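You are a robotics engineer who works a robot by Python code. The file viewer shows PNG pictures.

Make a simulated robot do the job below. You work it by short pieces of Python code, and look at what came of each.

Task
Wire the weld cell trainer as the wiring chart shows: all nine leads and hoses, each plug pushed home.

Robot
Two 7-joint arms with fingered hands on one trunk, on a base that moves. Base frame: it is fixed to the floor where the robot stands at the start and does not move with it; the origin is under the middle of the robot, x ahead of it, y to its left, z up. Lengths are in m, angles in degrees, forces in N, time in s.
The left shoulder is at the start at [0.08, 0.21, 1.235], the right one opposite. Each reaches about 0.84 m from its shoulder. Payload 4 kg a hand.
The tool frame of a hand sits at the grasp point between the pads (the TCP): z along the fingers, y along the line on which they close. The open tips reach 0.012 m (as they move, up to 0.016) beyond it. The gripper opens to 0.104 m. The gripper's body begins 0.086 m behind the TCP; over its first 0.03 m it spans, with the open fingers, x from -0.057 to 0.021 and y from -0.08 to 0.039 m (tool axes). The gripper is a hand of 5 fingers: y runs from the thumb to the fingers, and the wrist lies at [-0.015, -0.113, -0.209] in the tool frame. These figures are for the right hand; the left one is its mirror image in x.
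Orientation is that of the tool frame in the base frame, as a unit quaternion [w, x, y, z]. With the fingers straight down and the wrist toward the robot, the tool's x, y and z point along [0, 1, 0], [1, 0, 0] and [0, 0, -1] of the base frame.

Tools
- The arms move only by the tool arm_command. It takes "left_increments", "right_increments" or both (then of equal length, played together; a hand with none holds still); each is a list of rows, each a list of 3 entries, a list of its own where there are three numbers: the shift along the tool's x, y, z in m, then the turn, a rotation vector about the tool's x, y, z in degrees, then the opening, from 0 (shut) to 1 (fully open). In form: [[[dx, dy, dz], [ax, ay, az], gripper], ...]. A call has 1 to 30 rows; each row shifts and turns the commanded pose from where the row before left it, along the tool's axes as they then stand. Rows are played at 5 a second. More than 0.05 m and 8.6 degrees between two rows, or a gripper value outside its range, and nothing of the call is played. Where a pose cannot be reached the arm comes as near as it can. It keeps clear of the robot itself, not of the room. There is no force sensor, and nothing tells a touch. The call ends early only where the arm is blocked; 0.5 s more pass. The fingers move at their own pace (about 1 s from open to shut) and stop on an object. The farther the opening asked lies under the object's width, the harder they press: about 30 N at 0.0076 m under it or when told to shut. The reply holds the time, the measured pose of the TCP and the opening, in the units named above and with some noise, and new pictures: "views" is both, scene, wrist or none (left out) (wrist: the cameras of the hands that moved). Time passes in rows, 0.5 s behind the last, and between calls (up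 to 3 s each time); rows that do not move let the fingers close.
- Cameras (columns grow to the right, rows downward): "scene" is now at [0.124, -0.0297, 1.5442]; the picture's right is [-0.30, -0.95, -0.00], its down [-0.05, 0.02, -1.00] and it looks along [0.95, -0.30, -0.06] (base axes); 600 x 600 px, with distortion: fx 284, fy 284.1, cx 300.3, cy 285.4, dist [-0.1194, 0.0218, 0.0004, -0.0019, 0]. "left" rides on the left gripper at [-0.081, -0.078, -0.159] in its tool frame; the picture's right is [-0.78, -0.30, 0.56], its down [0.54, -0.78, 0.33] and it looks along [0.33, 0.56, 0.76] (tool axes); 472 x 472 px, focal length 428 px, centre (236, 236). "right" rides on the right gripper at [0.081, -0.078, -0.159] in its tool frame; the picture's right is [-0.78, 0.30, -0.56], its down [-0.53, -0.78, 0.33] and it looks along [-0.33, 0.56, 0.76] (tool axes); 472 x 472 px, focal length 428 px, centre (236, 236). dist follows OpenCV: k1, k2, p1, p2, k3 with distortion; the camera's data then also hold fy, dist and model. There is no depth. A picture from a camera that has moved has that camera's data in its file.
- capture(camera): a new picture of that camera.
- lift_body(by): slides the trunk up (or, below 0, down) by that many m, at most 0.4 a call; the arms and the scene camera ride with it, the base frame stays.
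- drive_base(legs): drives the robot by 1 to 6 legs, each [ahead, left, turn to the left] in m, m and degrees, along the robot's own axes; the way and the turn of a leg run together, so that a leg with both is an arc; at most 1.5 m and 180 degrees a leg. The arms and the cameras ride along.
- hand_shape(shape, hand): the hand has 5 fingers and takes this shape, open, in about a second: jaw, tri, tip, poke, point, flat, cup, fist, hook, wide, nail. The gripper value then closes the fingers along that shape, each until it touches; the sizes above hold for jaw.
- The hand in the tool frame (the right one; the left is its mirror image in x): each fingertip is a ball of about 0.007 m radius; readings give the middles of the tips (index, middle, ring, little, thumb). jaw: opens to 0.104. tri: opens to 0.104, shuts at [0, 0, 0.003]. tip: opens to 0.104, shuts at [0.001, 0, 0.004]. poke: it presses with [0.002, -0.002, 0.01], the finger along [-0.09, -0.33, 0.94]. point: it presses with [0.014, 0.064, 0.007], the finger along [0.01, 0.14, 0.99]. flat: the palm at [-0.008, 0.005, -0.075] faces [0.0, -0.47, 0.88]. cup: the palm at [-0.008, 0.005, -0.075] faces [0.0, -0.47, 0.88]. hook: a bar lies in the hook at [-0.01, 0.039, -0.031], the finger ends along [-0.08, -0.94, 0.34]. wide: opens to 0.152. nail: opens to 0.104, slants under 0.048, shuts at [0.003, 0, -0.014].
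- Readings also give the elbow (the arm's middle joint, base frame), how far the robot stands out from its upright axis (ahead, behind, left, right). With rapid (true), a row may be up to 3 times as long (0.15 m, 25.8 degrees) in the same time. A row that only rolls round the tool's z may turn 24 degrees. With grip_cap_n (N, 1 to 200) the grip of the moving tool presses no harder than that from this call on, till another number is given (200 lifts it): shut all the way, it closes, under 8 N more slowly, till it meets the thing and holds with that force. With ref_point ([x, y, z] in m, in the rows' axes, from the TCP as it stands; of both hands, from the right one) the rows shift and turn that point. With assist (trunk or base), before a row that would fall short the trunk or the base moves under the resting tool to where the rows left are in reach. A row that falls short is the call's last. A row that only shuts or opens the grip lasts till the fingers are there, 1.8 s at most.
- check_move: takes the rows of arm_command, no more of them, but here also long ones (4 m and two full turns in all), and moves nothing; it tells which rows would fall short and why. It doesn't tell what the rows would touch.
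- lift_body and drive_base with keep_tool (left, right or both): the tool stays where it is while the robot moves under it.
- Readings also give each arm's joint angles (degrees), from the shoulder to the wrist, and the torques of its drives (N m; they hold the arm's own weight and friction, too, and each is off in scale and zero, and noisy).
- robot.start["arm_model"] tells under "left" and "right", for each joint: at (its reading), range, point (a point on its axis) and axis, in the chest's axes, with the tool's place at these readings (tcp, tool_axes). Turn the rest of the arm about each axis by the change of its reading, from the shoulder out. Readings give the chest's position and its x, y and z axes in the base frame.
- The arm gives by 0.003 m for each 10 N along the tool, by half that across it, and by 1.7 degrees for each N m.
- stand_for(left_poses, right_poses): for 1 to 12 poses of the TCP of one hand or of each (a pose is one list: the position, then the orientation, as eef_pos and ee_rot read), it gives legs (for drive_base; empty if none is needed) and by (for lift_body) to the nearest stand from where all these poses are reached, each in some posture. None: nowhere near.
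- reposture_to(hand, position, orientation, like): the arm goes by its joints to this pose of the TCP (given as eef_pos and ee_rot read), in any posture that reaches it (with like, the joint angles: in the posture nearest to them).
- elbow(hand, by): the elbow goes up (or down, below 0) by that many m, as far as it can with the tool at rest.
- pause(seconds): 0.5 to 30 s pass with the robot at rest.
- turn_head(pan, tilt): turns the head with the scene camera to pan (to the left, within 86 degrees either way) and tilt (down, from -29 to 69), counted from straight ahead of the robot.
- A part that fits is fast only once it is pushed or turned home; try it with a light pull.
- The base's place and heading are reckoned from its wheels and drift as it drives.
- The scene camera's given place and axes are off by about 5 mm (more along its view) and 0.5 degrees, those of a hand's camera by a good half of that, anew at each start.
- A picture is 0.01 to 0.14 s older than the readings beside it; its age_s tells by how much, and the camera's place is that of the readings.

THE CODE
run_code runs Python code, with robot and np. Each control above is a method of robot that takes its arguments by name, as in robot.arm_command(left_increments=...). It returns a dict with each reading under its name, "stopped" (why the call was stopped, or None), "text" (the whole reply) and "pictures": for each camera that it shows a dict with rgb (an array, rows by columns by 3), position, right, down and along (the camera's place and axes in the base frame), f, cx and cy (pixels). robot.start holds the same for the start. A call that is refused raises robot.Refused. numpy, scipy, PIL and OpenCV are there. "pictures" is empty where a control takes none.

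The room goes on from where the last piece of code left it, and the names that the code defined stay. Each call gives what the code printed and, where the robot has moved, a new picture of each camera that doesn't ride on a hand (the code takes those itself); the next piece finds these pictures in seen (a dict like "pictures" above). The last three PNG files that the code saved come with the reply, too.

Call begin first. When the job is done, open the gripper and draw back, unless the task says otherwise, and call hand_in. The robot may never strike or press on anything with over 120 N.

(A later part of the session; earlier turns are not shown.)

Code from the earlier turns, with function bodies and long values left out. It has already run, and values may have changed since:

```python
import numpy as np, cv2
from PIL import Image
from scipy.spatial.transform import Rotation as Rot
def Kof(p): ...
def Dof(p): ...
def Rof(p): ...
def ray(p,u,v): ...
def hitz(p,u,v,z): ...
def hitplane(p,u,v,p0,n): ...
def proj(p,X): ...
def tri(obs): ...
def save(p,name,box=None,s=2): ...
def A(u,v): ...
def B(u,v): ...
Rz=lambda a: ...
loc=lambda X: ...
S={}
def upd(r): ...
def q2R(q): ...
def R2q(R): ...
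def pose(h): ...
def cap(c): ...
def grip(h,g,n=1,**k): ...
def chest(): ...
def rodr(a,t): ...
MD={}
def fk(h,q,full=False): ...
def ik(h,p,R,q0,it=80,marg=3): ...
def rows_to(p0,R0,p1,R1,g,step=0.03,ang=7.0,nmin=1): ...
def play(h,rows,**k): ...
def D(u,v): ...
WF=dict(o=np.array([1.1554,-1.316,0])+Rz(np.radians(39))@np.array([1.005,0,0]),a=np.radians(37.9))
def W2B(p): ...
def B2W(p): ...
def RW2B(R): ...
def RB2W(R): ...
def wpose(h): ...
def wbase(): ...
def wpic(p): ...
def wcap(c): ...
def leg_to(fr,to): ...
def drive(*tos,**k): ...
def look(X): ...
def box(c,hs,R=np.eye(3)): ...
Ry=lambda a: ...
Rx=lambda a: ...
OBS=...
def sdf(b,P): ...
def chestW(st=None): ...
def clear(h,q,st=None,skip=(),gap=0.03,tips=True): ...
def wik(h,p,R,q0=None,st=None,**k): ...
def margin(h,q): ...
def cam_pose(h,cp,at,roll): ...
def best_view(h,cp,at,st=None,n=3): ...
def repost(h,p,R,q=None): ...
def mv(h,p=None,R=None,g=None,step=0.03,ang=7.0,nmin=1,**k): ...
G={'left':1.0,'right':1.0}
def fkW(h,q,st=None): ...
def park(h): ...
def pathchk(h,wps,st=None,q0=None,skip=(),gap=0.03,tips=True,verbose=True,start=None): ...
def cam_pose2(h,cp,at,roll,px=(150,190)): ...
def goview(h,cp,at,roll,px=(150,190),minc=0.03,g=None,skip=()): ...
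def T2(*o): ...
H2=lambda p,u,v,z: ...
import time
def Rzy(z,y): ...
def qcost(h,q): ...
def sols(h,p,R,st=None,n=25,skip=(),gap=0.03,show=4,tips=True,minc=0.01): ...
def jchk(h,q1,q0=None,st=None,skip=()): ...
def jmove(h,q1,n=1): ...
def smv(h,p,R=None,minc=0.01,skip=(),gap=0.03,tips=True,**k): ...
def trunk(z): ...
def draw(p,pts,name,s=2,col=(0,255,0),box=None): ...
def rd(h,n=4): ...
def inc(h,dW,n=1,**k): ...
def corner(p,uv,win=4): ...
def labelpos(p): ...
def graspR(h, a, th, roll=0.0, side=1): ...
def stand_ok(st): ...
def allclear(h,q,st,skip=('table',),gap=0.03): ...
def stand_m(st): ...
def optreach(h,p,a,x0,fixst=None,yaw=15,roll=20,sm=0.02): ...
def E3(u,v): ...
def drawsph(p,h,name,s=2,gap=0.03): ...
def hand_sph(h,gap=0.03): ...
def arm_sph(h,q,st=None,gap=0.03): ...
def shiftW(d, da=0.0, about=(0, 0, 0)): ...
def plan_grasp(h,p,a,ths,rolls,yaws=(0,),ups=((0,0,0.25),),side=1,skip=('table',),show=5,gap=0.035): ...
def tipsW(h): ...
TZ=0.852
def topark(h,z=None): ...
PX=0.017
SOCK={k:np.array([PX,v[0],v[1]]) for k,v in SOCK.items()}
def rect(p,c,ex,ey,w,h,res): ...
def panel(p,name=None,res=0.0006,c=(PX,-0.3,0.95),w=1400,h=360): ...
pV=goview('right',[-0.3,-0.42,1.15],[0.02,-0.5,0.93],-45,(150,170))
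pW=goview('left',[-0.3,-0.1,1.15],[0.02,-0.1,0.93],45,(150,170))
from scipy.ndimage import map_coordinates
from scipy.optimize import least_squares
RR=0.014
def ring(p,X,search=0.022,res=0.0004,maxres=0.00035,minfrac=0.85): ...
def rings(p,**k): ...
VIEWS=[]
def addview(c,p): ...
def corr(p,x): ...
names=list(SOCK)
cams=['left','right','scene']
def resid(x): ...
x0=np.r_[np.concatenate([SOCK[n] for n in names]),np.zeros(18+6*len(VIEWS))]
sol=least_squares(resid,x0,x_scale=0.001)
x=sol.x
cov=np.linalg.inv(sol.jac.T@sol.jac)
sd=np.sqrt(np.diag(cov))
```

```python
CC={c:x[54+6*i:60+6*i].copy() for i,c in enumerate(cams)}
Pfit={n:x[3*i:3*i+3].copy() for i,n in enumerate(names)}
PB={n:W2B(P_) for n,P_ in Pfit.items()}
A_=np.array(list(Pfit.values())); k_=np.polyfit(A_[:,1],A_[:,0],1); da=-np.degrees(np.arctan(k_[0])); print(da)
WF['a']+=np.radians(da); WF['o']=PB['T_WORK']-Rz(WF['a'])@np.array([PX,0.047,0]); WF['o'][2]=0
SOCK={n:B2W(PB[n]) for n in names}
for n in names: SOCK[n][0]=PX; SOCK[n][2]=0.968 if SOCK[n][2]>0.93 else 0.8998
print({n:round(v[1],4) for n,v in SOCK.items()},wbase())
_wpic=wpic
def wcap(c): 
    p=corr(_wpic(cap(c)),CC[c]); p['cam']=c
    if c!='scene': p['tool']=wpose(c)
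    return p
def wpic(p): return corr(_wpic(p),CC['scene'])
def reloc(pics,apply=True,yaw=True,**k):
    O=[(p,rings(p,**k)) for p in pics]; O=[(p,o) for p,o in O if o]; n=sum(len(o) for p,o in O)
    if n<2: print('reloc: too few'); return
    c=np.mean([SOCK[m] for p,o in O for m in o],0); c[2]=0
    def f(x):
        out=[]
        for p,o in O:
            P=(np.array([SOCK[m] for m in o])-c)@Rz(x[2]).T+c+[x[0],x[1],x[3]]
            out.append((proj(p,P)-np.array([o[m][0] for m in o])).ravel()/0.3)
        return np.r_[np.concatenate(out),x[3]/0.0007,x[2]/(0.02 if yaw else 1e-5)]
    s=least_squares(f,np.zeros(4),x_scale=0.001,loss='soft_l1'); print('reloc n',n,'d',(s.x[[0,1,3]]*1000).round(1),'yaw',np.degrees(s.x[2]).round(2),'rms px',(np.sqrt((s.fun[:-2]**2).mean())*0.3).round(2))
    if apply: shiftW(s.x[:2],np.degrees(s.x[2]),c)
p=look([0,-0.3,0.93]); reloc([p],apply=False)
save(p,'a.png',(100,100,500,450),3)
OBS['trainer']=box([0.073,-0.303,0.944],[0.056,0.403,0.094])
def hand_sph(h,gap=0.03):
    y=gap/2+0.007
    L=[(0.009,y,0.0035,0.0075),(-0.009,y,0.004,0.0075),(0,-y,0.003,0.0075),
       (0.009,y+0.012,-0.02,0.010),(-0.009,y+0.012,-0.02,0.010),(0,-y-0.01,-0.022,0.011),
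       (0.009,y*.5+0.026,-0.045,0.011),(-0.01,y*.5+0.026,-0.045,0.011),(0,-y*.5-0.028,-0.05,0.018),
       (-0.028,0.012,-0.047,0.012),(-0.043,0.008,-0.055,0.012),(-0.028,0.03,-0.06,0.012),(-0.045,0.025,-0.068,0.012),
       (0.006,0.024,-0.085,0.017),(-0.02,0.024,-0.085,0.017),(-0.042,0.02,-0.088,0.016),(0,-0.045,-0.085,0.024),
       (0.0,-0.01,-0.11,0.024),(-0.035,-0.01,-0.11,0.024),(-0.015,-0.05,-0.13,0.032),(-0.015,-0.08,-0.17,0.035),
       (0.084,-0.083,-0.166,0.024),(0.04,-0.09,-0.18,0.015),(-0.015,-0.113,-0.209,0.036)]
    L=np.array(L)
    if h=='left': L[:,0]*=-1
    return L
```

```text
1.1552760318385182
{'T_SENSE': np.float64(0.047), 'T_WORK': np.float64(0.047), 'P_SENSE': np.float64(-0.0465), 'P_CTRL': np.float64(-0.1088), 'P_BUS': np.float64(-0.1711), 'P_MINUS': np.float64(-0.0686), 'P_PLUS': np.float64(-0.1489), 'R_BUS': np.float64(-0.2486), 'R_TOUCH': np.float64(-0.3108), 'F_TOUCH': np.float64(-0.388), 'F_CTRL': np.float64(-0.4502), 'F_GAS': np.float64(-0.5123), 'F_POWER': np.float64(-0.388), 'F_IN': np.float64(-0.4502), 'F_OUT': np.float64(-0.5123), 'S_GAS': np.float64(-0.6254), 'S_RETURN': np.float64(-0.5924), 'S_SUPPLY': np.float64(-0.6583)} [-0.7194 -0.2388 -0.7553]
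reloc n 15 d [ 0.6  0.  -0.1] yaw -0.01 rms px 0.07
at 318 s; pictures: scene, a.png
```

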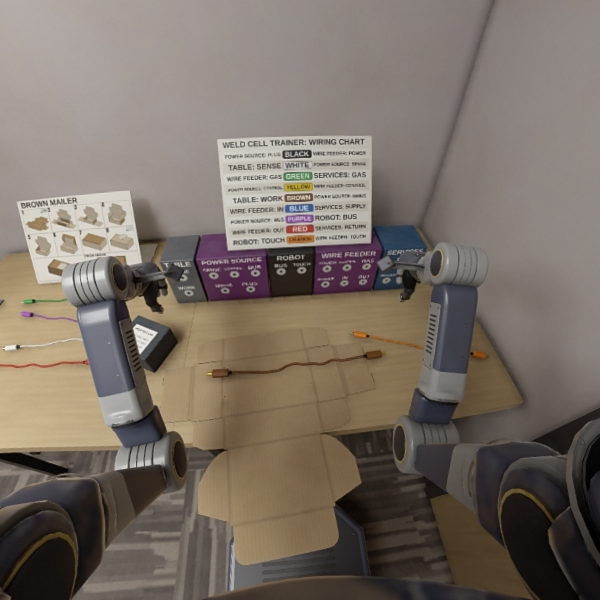

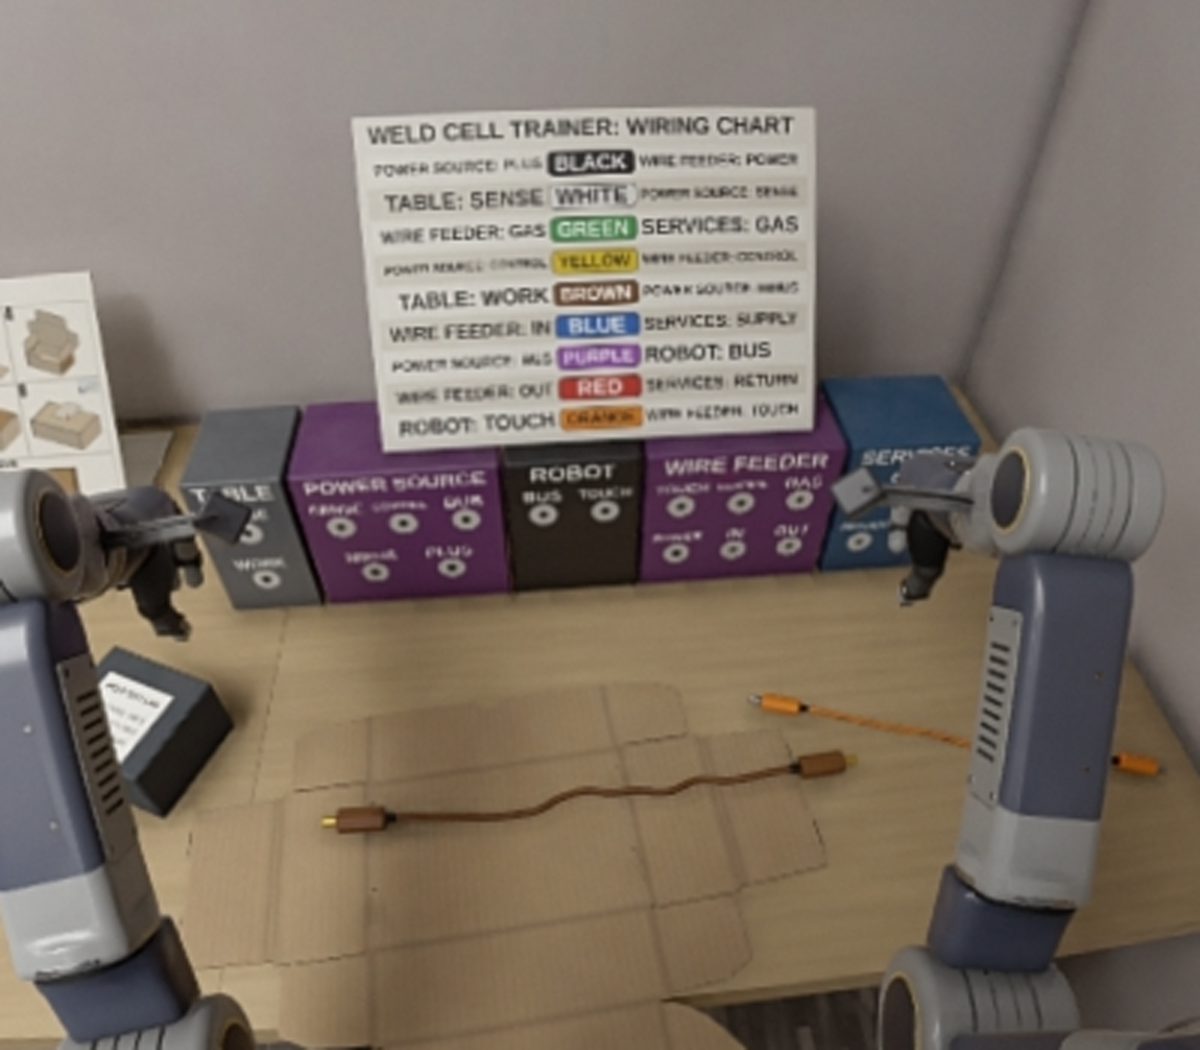

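```python
def C3(p,u,v,box=(100,100),s=3): return (p,box[0]+(u+.5)/s-.5,box[1]+(v+.5)/s-.5)
print(hitz(*C3(p,383,450),1.038),hitz(*C3(p,812,430),1.038),hitz(*C3(p,352,118),1.295),hitz(*C3(p,815,107),1.295))
print('top edge',hitplane(*C3(p,184,487),[PX,0,0],[1,0,0]),hitplane(*C3(p,980,440),[PX,0,0],[1,0,0]),hitplane(*C3(p,233,608),[PX,0,0],[1,0,0]))
print('brown',hitz(*C3(p,360,819),0.864),hitz(*C3(p,822,765),0.864))
def insT(n,back=0.02): return SOCK[n]-[back,0,0]
for h_,n,st in [('right','P_MINUS',[-0.68,0.0,0,1.3]),('left','P_MINUS',[-0.68,-0.25,0,1.3]),('left','P_MINUS',[-0.68,-0.4,0,1.3]),('right','F_IN',[-0.68,-0.25,0,1.3])]:
    for roll in (0,20,35,50):
        R_=graspR(h_,[1,0,0],13,roll*(1 if h_=='right' else -1)); print(h_,n,st,roll,end=' '); o=sols(h_,insT(n),R_,st,n=6,show=1,tips=False,minc=-1)
        if not o: print()
```

```text
[ 0.0474 -0.0985  1.038 ] [ 0.0431 -0.5199  1.038 ] [ 0.2079 -0.0975  1.295 ] [ 0.2076 -0.5248  1.295 ]
top edge [0.017  0.0888 1.0336] [ 0.017  -0.6898  1.0373] [0.017  0.0953 0.8574]
brown [-0.2461 -0.0698  0.864 ] [-0.2299 -0.49    0.864 ]
right P_MINUS [-0.68, 0.0, 0, 1.3] 0 
right P_MINUS [-0.68, 0.0, 0, 1.3] 20 2.08 [-15.  66. -27.  16.   5. -77. 123.] (0.006, 'trainer', 3)
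right P_MINUS [-0.68, 0.0, 0, 1.3] 35 1.38 [-15.  59.  10.  28. -13. -77. 109.] (0.005, 'chart', 21)
right P_MINUS [-0.68, 0.0, 0, 1.3] 50 1.11 [ -6.  55.  -2.  31.  13. -75. 104.] (-0.002, 'chart', 21)
left P_MINUS [-0.68, -0.25, 0, 1.3] 0 1.83 [-10.  62. -33.  18. -10. -82. 121.] (-0.002, 'chart', 21)
left P_MINUS [-0.68, -0.25, 0, 1.3] 20 1.29 [-13.  57.  21.  33. -36. -78. 100.] (0.006, 'trainer', 3)
left P_MINUS [-0.68, -0.25, 0, 1.3] 35 0.98 [  5.  55. -16.  35.  10. -79. 103.] (0.006, 'trainer', 3)
left P_MINUS [-0.68, -0.25, 0, 1.3] 50 0.92 [  8.  55.  -7.  31.  19. -77.  93.] (0.006, 'trainer', 3)
left P_MINUS [-0.68, -0.4, 0, 1.3] 0 1.08 [  3.  54.  -7.  30. -33. -75. 102.] (-0.002, 'chart', 21)
left P_MINUS [-0.68, -0.4, 0, 1.3] 20 0.89 [  7.  57.   8.  31. -22. -74.  88.] (0.006, 'trainer', 3)
left P_MINUS [-0.68, -0.4, 0, 1.3] 35 0.93 [ 14.  61.   4.  24.  -4. -74.  82.] (0.006, 'trainer', 3)
left P_MINUS [-0.68, -0.4, 0, 1.3] 50 
right F_IN [-0.68, -0.25, 0, 1.3] 0 1.64 [ -8.  61. -30.  21. -13. -82. 119.] (-0.002, 'chart', 21)
right F_IN [-0.68, -0.25, 0, 1.3] 20 1.12 [ -8.  55.   8.  34. -25. -80. 102.] (0.006, 'trainer', 3)
right F_IN [-0.68, -0.25, 0, 1.3] 35 1.06 [ -7.  56.  26.  35. -23. -78.  90.] (0.005, 'chart', 21)
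right F_IN [-0.68, -0.25, 0, 1.3] 50 0.9 [  4.  56.  11.  30.   5. -78.  87.] (0.001, 'chart', 21)
at 318 s; pictures: none, as the robot has not moved
```

```python
OBS['chart']=box([0.128,-0.311,1.166],[0.003,0.214,0.153],Ry(np.radians(32.3)))
def stand_ok(st):
    st=np.array(st,float); R=Rz(np.radians(st[2]))[:2,:2]
    col=np.array([[-0.045,y] for y in np.linspace(-0.095,0.095,7)]+[[-0.12,0.095],[-0.12,-0.095],[-0.19,0.095],[-0.19,-0.095]])@R.T+st[:2]
    m=[-0.425-col[:,0].max()]
    for L in([-0.325,0.04],[-0.315,0.9],[-0.335,-0.81]): m.append(np.linalg.norm(np.array(L)-st[:2])-0.29-0.028)
    m.append(sdf(OBS['card'],np.c_[col,np.full(len(col),0.852)]).min()); m.append(st[1]+0.85-0.32)
    return round(float(min(m)),3)
def findstand(h,poses,xs=(-0.72,-0.65),ys=np.arange(-0.5,0.5,0.075),hs=(-20,0,20),zs=(1.22,1.32),show=4,other=True):
    res=[]
    for x_ in xs:
        for y_ in ys:
            for a_ in hs:
                if stand_ok([x_,y_,a_])<0.02: continue
                for z_ in zs:
                    st=[x_,y_,a_,z_]; c,Rc=chestW(st); sh=c+Rc@MD[h]['pt'][1]
                    if max(np.linalg.norm(p+R@hand_sph(h)[23,:3]-sh) for p,R in poses)>0.575: continue
                    q=np.array([10,40,0,70,0,-80,0.]); cs=[];qs=[]
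                    for p,R in poses:
                        q,e=wik(h,p,R,q,st,it=40)
                        if e>1e-3: cs=None;break
                        P,r=arm_sph(h,q,st); cl=(P[24:,2]-r[24:]).min()-0.93
                        cs.append(qcost(h,q)+max(0,-cl)*50); qs.append(q.round(0))
                    if cs: res.append((max(cs)+0.3*sum(cs)+abs(a_)/100,np.round(st,3).tolist(),qs))
    res.sort(key=lambda t:t[0])
    for r in res[:show]: print(round(r[0],2),r[1],*r[2])
    return res
t0=time.time()
res=findstand('left',[(np.array([-0.23,-0.49,0.87]),graspR('left',[0,-1,0],14)),(insT('P_MINUS'),graspR('left',[1,0,0],14,-25))])
res=findstand('right',[(np.array([-0.246,-0.07,0.87]),graspR('right',[0,1,0],14)),(insT('T_WORK'),graspR('right',[1,0,0],14,25))])
print(time.time()-t0)
```

```text
1.3 [-0.65, -0.5, 0.0, 1.32] [-16.  -3. -14.  98. -10. -57.  37.] [ 19.  57.  14.  28. -19. -69.  74.]
1.36 [-0.72, -0.35, -20.0, 1.32] [-19.  11.  -9.  85. -20. -62.  57.] [ 23.  50.  22.  41. -26. -75.  81.]
1.39 [-0.65, -0.425, 0.0, 1.32] [-25.   6. -19.  90. -17. -61.  53.] [ 10.  50.  12.  40. -18. -75.  81.]
1.51 [-0.72, -0.275, -20.0, 1.32] [-27.  22. -11.  71. -23. -63.  68.] [ 14.  48.  20.  45. -26. -78.  90.]
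1.12 [-0.65, 0.325, 0.0, 1.32] [ 36.   9.  16.  86.  34. -82. -49.] [  2.  46.   9.  46. -18. -79.  90.]
1.13 [-0.65, 0.4, 0.0, 1.32] [ 45.  21.  18.  73.  32. -86. -57.] [  8.  50.  16.  40. -21. -75.  80.]
1.3 [-0.65, 0.25, 0.0, 1.32] [ 26.  -1.  13.  97.  34. -75. -38.] [ -4.  46.   2.  46. -14. -82. 101.]
1.45 [-0.65, 0.475, 0.0, 1.32] [ 53.  34.  17.  55.  29. -85. -65.] [ 17.  56.  19.  29. -23. -69.  73.]
0.49065423011779785
at 318 s; pictures: none, as the robot has not moved
```

```python
def goto(st,via=None):
    if len(st)>3 and st[3]>S['chest position'][2]: trunk(st[3])
    drive(*([via] if via else []),st[:3])
    if len(st)>3: trunk(st[3])
    p=look([0,np.clip(st[1],-0.4,-0.15),0.93]); reloc([p]); print('base',wbase(),stand_ok(wbase())); return p
def topview(p,c,z,w=400,h=400,res=0.0004,grid=0.01):
    im=rect(p,[c[0],c[1],z],[0,-1,0],[-1,0,0],w,h,res)
    return im
def tv2px(X,c,w,h,res): return ((c[1]-X[1])/res+(w-1)/2,(c[0]-X[0])/res+(h-1)/2)
def findplug(p,guess,a,col,z,name='a.png',thr=0.5,dmin=0.011):
    w=400;res=0.0004; im=topview(p,guess,z,w,w,res); f=cv2.GaussianBlur(im.astype(np.float32),(0,0),1.2)+4
    ch=f/f.sum(2,keepdims=True); V=f.mean(2); bg=np.median(ch[V>25],0); bv=np.median(V[V>25])
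    if col=='black': m=(V<bv*0.42)&(V>4.5)
    else:
        ref=np.array(PCOL[col],float); ref/=ref.sum(); d=ref-bg; t=((ch-bg)@d)/(d@d); off=np.linalg.norm(ch-bg-t[...,None]*d,axis=2)/np.linalg.norm(d)
        m=(t>thr)&(off<0.6*np.maximum(t,0.6))&(V>12)
        if col=='white': m&=V>bv*0.85
    m=cv2.morphologyEx(m.astype(np.uint8),cv2.MORPH_CLOSE,np.ones((5,5),np.uint8))
    k=int(dmin/res)|1; m2=cv2.morphologyEx(m,cv2.MORPH_OPEN,cv2.getStructuringElement(cv2.MORPH_ELLIPSE,(k,k)))
    n,lab,stt,cen=cv2.connectedComponentsWithStats(m2); out=None; vis=cv2.resize(im,None,fx=2,fy=2,interpolation=cv2.INTER_CUBIC)
    if n>1:
        i=1+int(np.argmin(np.linalg.norm(cen[1:]-(w-1)/2,axis=1)+1e4*(stt[1:,4]*res*res<2.5e-4)))
        mm=(cv2.dilate((lab==i).astype(np.uint8),np.ones((5,5),np.uint8))>0)&(m>0)
        yy,xx=np.nonzero(mm); P=np.c_[guess[0]-(yy-(w-1)/2)*res,guess[1]-(xx-(w-1)/2)*res]; c=P.mean(0)
        ev,U=np.linalg.eigh(np.cov(P.T)); ax=U[:,1]*np.sign(U[:,1]@np.array(a[:2]))
        for it in range(3):
            nn=np.array([-ax[1],ax[0]]); s=(P-c)@ax; t=(P-c)@nn; bins=np.arange(-0.011,0.0111,0.002)
            mid=[(t[np.abs(s-b)<0.001].max()+t[np.abs(s-b)<0.001].min())/2 for b in bins]; kk=np.polyfit(bins,mid,1)
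            ax=ax+kk[0]*nn; ax/=np.linalg.norm(ax); c=c+kk[1]*nn
        L=np.ptp(s); Wd=np.median([np.ptp(t[np.abs(s-b)<0.001]) for b in bins])
        out=(np.r_[c,z],np.r_[ax,0]); print('plug',out[0],'dir',np.degrees(np.arctan2(ax[1],ax[0])).round(1),'L',L.round(4),'W',Wd.round(4))
        cs,_=cv2.findContours(cv2.resize(mm.astype(np.uint8),None,fx=2,fy=2,interpolation=cv2.INTER_NEAREST),cv2.RETR_EXTERNAL,cv2.CHAIN_APPROX_NONE); cv2.drawContours(vis,cs,-1,(0,255,255),1)
        for s_ in(-0.04,-0.02,0,0.02,0.035):
            u,v=tv2px(c+ax*s_,guess,w,w,res); cv2.drawMarker(vis,(int(2*u+1),int(2*v+1)),(0,255,0),cv2.MARKER_CROSS,9,1)
    Image.fromarray(np.hstack([vis,cv2.resize(p['rgb'],(800,800),interpolation=cv2.INTER_CUBIC)])).save(name)
    return out
PCOL=dict(brown=(125,70,40),red=(190,40,30),blue=(30,70,170),green=(45,130,55),purple=(150,60,180),yellow=(200,180,30),orange=(220,120,25),white=(200,200,200))
p=goto([-0.65,-0.40,0,1.32],via=[-0.72,-0.40,0])
for h_ in('left','right'):
    if S[h_+'_shape']!='tri': upd(robot.hand_shape(shape='tri',hand=h_))
    G[h_]=0.36; grip(h_,0.36)
g0=np.array([-0.23,-0.49,0.864]); a0=np.array([0.1,-1,0]); R_=graspR('left',a0,14)
print(wpose('right')[0])
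pathchk('left',[(g0+[0,0.04,0.06],R_)])
```

```text
base [-0.6515 -0.4034 -0.1553]
reloc n 15 d [-1.3  3.2  0.3] yaw 0.24 rms px 0.07
base [-0.6506 -0.4037 -0.3906] 0.05
[-0.111  -0.6817  1.0786]
path left err 0.0 clear (0.06, 'table', 1) margin 23 q [-28.   8. -16.  99. -19. -73.  55.]
at 327 s; pictures: scene
```

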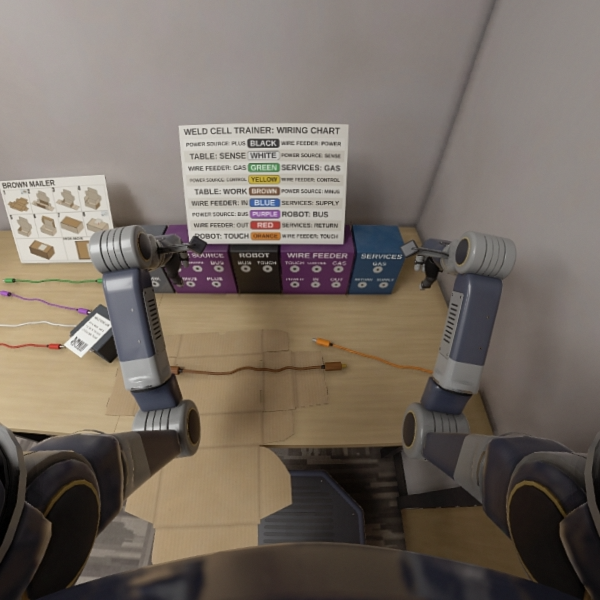

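```python
OTHER={'left':'right','right':'left'}
_oc={}
def clear(h,q,st=None,skip=(),gap=0.03,tips=True):
    P,r=arm_sph(h,q,st,gap)
    if not tips: P=P[3:];r=r[3:]
    o={k:(sdf(b,P)-r) for k,b in OBS.items() if k not in skip}
    if st is None and 'other' not in skip:
        oh=OTHER[h]; key=(oh,tuple(S[oh+'_joint angles']),tuple(S['chest position']),WF['a'],tuple(WF['o']))
        if key not in _oc: _oc.clear(); _oc[key]=arm_sph(oh,S[oh+'_joint angles'])
        P2,r2=_oc[key]; o['other']=(np.linalg.norm(P[:,None]-P2[None],axis=2)-r[:,None]-r2[None]).min(1)
    k=min(o,key=lambda k:o[k].min()); return round(float(o[k].min()),3),k,int(o[k].argmin())+(0 if tips else 3)
smv('left',g0+[0,0.04,0.06],R_)
pX=wcap('left'); o=findplug(pX,g0,a0,'brown',0.864)
```

```text
path left err 0.0 clear (0.06, 'table', 1) margin 23 q [-28.   8. -16.  99. -19. -73.  55.]
plug [-0.2284 -0.4907  0.864 ] dir -87.3 L 0.0517 W 0.0221
at 330 s; pictures: scene, a.png
```

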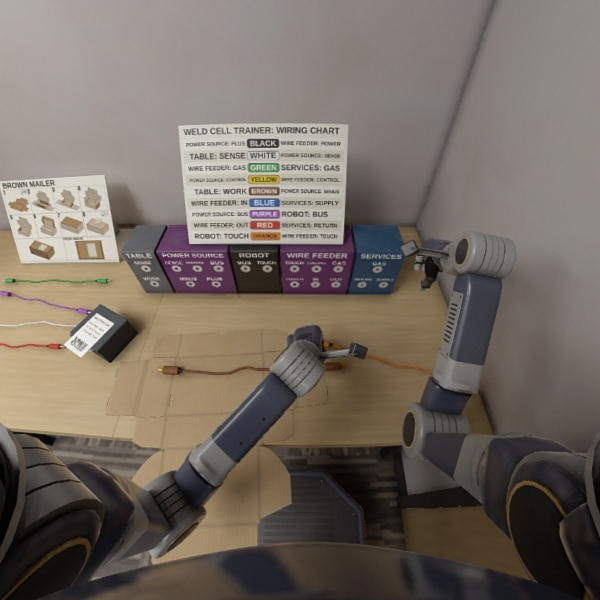

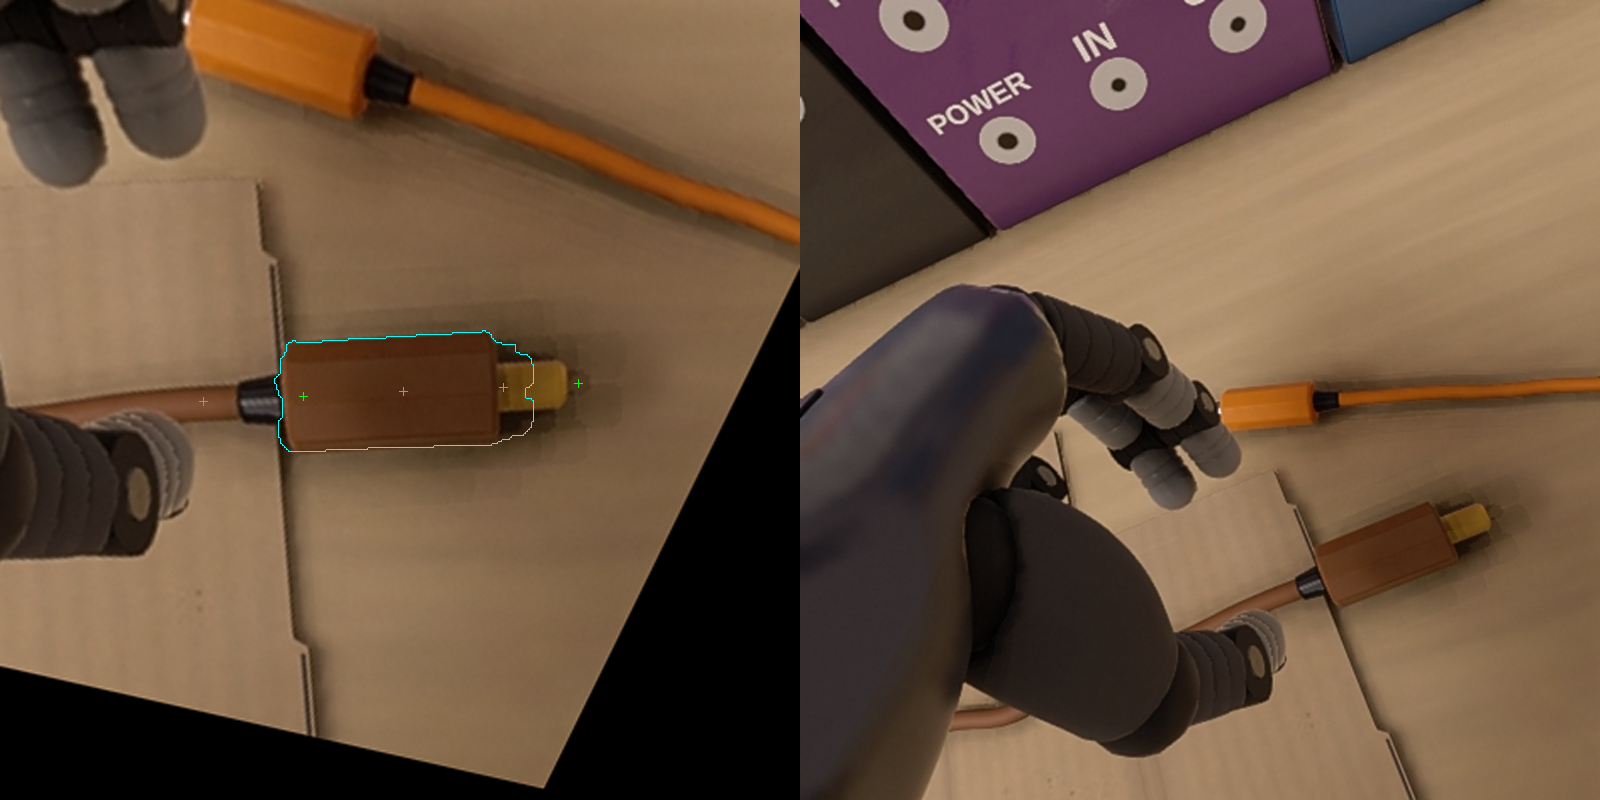

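```python
def tips3(h):
    p,R=wpose(h); F=np.array(S[h+'_fingertips']); return p+F[[0,1,4]]@R.T
def force(h,t0):
    q=S[h+'_joint angles']; p,R,P,Ax=fk(h,q,True); J=np.cross(Ax,p-P); dt=np.array(S[h+'_joint torques'])-t0
    sg=np.array(SGN[h]); w=1/np.array([0.4,0.4,0.25,0.3,0.12,0.1,0.05])
    F=np.linalg.lstsq(J*w[:,None],dt*sg*w,rcond=None)[0]; return chestW()[1]@F   # force that the hand puts on the world
SGN={'left':[1]*7,'right':[1]*7}
def tq(h): return np.array(S[h+'_joint torques'],float)
def descend(h,ztip,zs,step=0.0015,maxn=8):
    # tips are about ztip above contact; go down until the force shows
    t0=tq(h)
    for i in range(maxn):
        inc(h,[0,0,-step]); F=force(h,t0); T=tips3(h); print('  tips z',T[:,2],'F',F.round(1))
        if F[2]<-2.2 or T[:,2].min()<zs+0.0055: break
    return F
def pregrasp(h,c,a,th,zs,gopen,roll=0):
    R=graspR(h,a,th,roll); low=0.009*np.sin(np.radians(abs(th)))+0.004*np.cos(np.radians(th))
    p=np.array([c[0],c[1],zs+0.0075+low+0.004])-np.r_[0.0035*R[:2,2],0]
    smv(h,p+[0,0,0.03],R,g=gopen,skip=('table','card'),minc=0.005); mv(h,p,R,step=0.009)
    e=p-wpose(h)[0]
    if np.linalg.norm(e[:2])>0.0015: inc(h,[e[0],e[1],0])
    return p,R
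c_=np.array([-0.2285,-0.4855,0]); a_=o[1]
pregrasp('left',c_,a_,14,TZ,0.36); print(tips3('left'))
descend('left',0.004,TZ)
save(wcap('left'),'a.png')
```

```text
path left err 0.0 clear (0.071, 'other', 21) margin 43 q [-30.  10. -18.  92. -19. -69.  58.]
[[-0.202  -0.4925  0.8678]
 [-0.2043 -0.4757  0.8632]
 [-0.2547 -0.4866  0.867 ]]
  tips z [0.8652 0.8606 0.8644] F [-0.6  0.3  1.1]
  tips z [0.8643 0.8596 0.8634] F [-0.9  0.5  1.4]
  tips z [0.863  0.8592 0.8621] F [-1.2 -0.1  0.4]
  tips z [0.8622 0.8576 0.8613] F [-0.3 -0.7 -2.6]
at 334 s; pictures: scene, a.png
```

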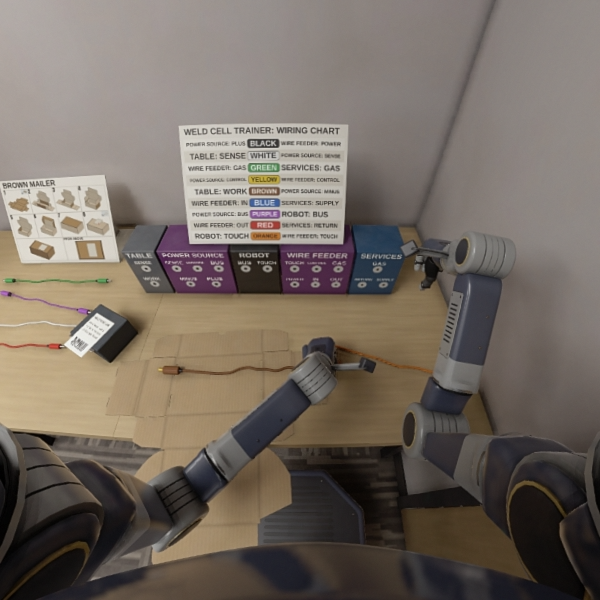

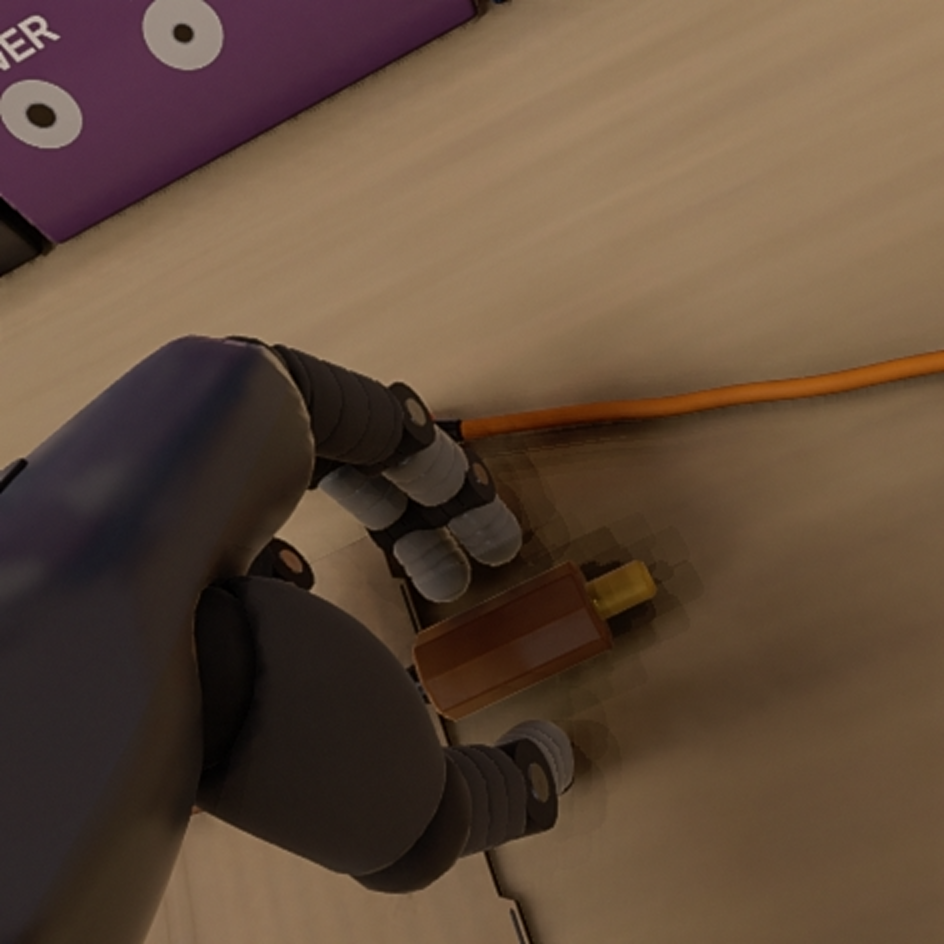

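```python
TZ=0.8505
inc('left',[0,0,0.001])
def close(h,N=30):
    G[h]=0.0; grip(h,0.0,grip_cap_n=N); upd(robot.pause(seconds=0.5)); print('width',S[h+'_grip_width'],np.array(S[h+'_fingertips'])[[0,1,4]].tolist())
close('left',30)
a=wcap('left')
inc('left',[0,0,0.04],5); print(S['left_grip_width'],np.array(S['left_fingertips'])[[0,1,4]].tolist())
b=wcap('left')
def crop(p,X,half=70,s=5):
    u,v=proj(p,X); u=int(round(u));v=int(round(v)); im=cv2.copyMakeBorder(np.ascontiguousarray(p['rgb']),300,300,300,300,cv2.BORDER_CONSTANT)
    c=im[v-half+300:v+half+300,u-half+300:u+half+300]; return cv2.resize(c,None,fx=s,fy=s,interpolation=cv2.INTER_CUBIC),(u-half,v-half,s)
Image.fromarray(np.hstack([crop(a,a['tool'][0],90,4)[0],crop(b,b['tool'][0],90,4)[0]])).save('a.png')
```

```text
width 0.0128 [[-0.0088, 0.0125, 0.004], [0.0078, 0.012, 0.0032], [-0.0017, -0.0163, 0.0032]]
0.0125 [[-0.0088, 0.0125, 0.004], [0.0074, 0.0122, 0.0042], [0.001, -0.0171, 0.0029]]
at 338 s; pictures: scene, a.png
```

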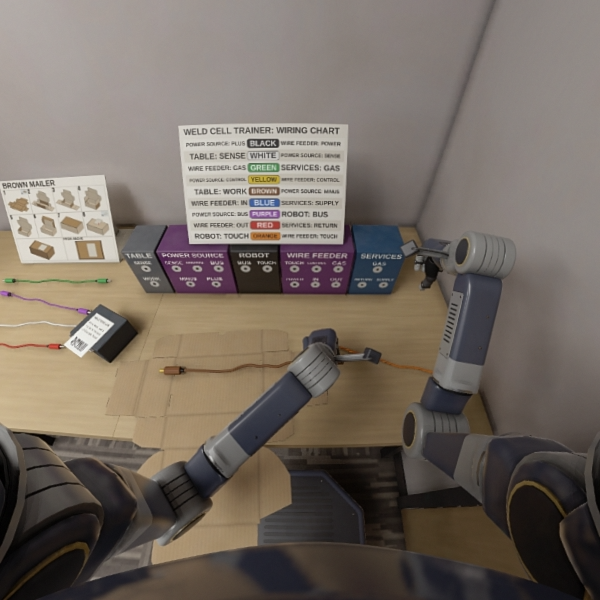

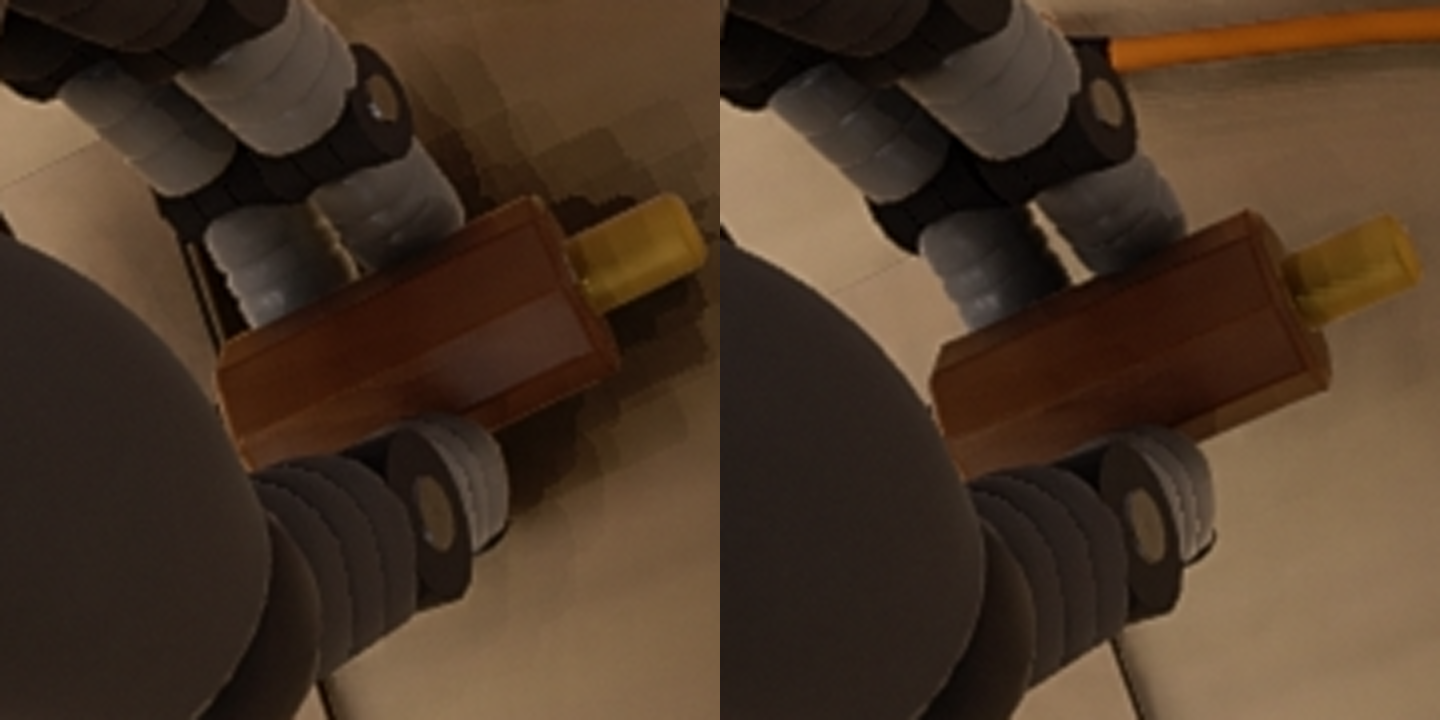

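```python
Ri=graspR('left',[1,0,0],14,-25); pi_=SOCK['P_MINUS']-[0.038+0.025,0,0]
Rm=Rot.from_matrix(wpose('left')[1]); Rmid=(Rm*Rot.from_rotvec((Rm.inv()*Rot.from_matrix(Ri)).as_rotvec()*0.6)).as_matrix()
wps=[(np.array([-0.15,-0.3,0.96]),Rmid),(pi_+[-0.03,-0.03,0.02],Ri),(pi_,Ri)]
e,w,q=pathchk('left',wps)
assert e<0.002 and w[0]>0.01
for p_,R_ in wps: mv('left',p_,R_,step=0.02,ang=6)
def plan_side(h,X,side,show=4,minc=0.025,dists=(0.24,0.28,0.33),azs=(45,60,75),els=(5,15,25,35),avoid=()):
    X=np.array(X,float); C=[]; q0=np.array(S[h+'_joint angles']); OP,Or=arm_sph(OTHER[h],S[OTHER[h]+'_joint angles'])
    for dist in dists:
        for az in azs:
            for el in els:
                u=np.array([-np.cos(np.radians(az))*np.cos(np.radians(el)),side*np.sin(np.radians(az))*np.cos(np.radians(el)),np.sin(np.radians(el))]); cp=X+dist*u
                t=np.clip((OP-X)@u,0.012,dist); 
                if (np.linalg.norm(OP-(X+t[:,None]*u),axis=1)-Or)[3:].min()<0.004: continue
                for roll in range(-180,180,20):
                    p,R=cam_pose2(h,cp,X,roll,(130,170)); H=hand_sph(h); P=p+H[:,:3]@R.T
                    c=min(min((sdf(b,P)-H[:,3]).min()-(0.02 if k=='table' else 0) for k,b in list(OBS.items())+[('av',b) for b in avoid]),(np.linalg.norm(P[:,None]-OP[None],axis=2)-H[:,3][:,None]-Or[None]).min())
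                    if c<minc: continue
                    q,e=wik(h,p,R,[10,30,0,95,0,-70,0],it=40)
                    if e>1e-3: continue
                    c=clear(h,q)
                    if c[0]<minc: continue
                    C.append((qcost(h,q)*0.5+dist*10+el/25+abs(az-65)/30,(dist,az,el,roll),q.round(0),c,p,R))
    C.sort(key=lambda t:t[0]); out=[]
    for c in C[:25]:
        e,w,q=pathchk(h,[(c[4],c[5])],verbose=False,start=wpose(h))
        if e<1e-3 and w[0]>minc*0.8:
            out.append(c); print(round(c[0],2),c[1],q.round(0),w)
            if len(out)>=show: break
    return out
t0=time.time(); sv=plan_side('right',SOCK['P_MINUS']-[0.02,0,0],-1); print(time.time()-t0)
save(wcap('left'),'a.png')
```

```text
path left err 0.0 clear (0.028, 'table', 1) margin 22 q [  7.  40.  13.  57. -17. -82.  80.]
3.91 (0.28, 60, 5, -140) [-20.  44. -46.  37. -31.  16. -47.] (0.027, 'other', 4)
4.28 (0.33, 60, 5, -140) [ -1.  43. -75.  54.   7.   9. -70.] (0.051, 'table', 21)
4.34 (0.28, 45, 5, -100) [-32.  38. -16.  39. -33.   9. -24.] (0.035, 'trainer', 2)
4.36 (0.33, 60, 5, -160) [  -2.   43.  -82.   55. -125.  -11.   46.] (0.044, 'table', 21)
1.5951106548309326
at 345 s; pictures: scene, a.png
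```

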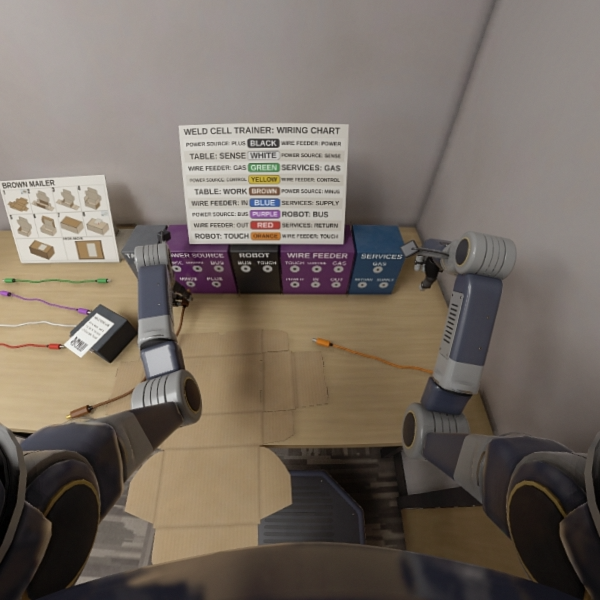

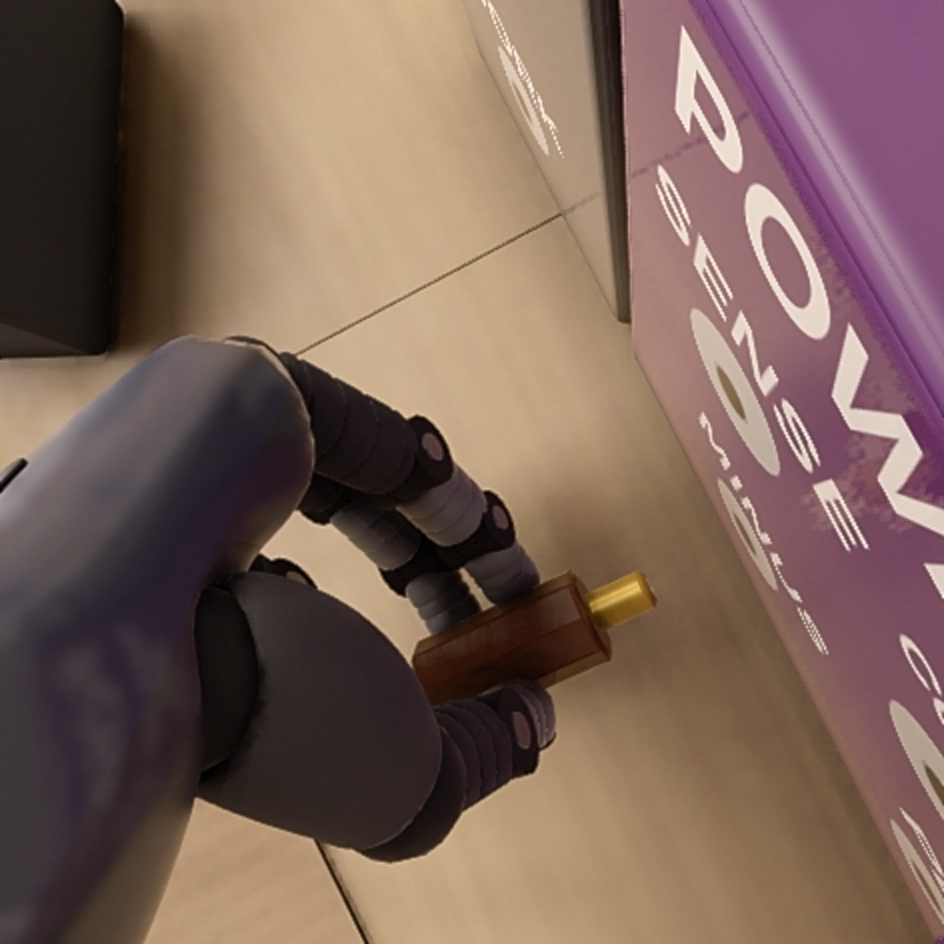

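```python
c=sv[1]; mv('right',c[4],c[5],g=0.3)
def tick(im,off):
    for i in range(0,im.shape[0],100):
        cv2.putText(im,str(i),(2,i+4),cv2.FONT_HERSHEY_PLAIN,0.8,(255,255,255),1); cv2.putText(im,str(i),(i,10),cv2.FONT_HERSHEY_PLAIN,0.8,(255,255,255),1)
    return im
def gain(im):
    f=im.astype(np.float32); g=min(2.5,235/max(1,np.percentile(f,99))); return np.clip(f*g,0,255).astype(np.uint8)
def pair(h,X,name='a.png',halfm=0.035):
    global PA,PB_,OA,OB
    PA=wcap(h); PB_=wcap(OTHER[h]); out=[];offs=[]
    for p in(PA,PB_):
        dz=(np.array(X)-p['position'])@p['along']; half=int(round(halfm*p['f']/dz)); im,off=crop(p,X,half,350/half); out.append(gain(cv2.resize(im,(700,700)))); offs.append(off)
    OA,OB=offs; Image.fromarray(np.hstack(out)).save(name); return out
_=pair('left',SOCK['P_MINUS']-[0.035,0,0],halfm=0.045); save(PB_,'b.png'); print(OA,OB)
```

```text
(201, 200, 3.5) (77, 89, 5.555555555555555)
at 350 s; pictures: scene, a.png, b.png
```

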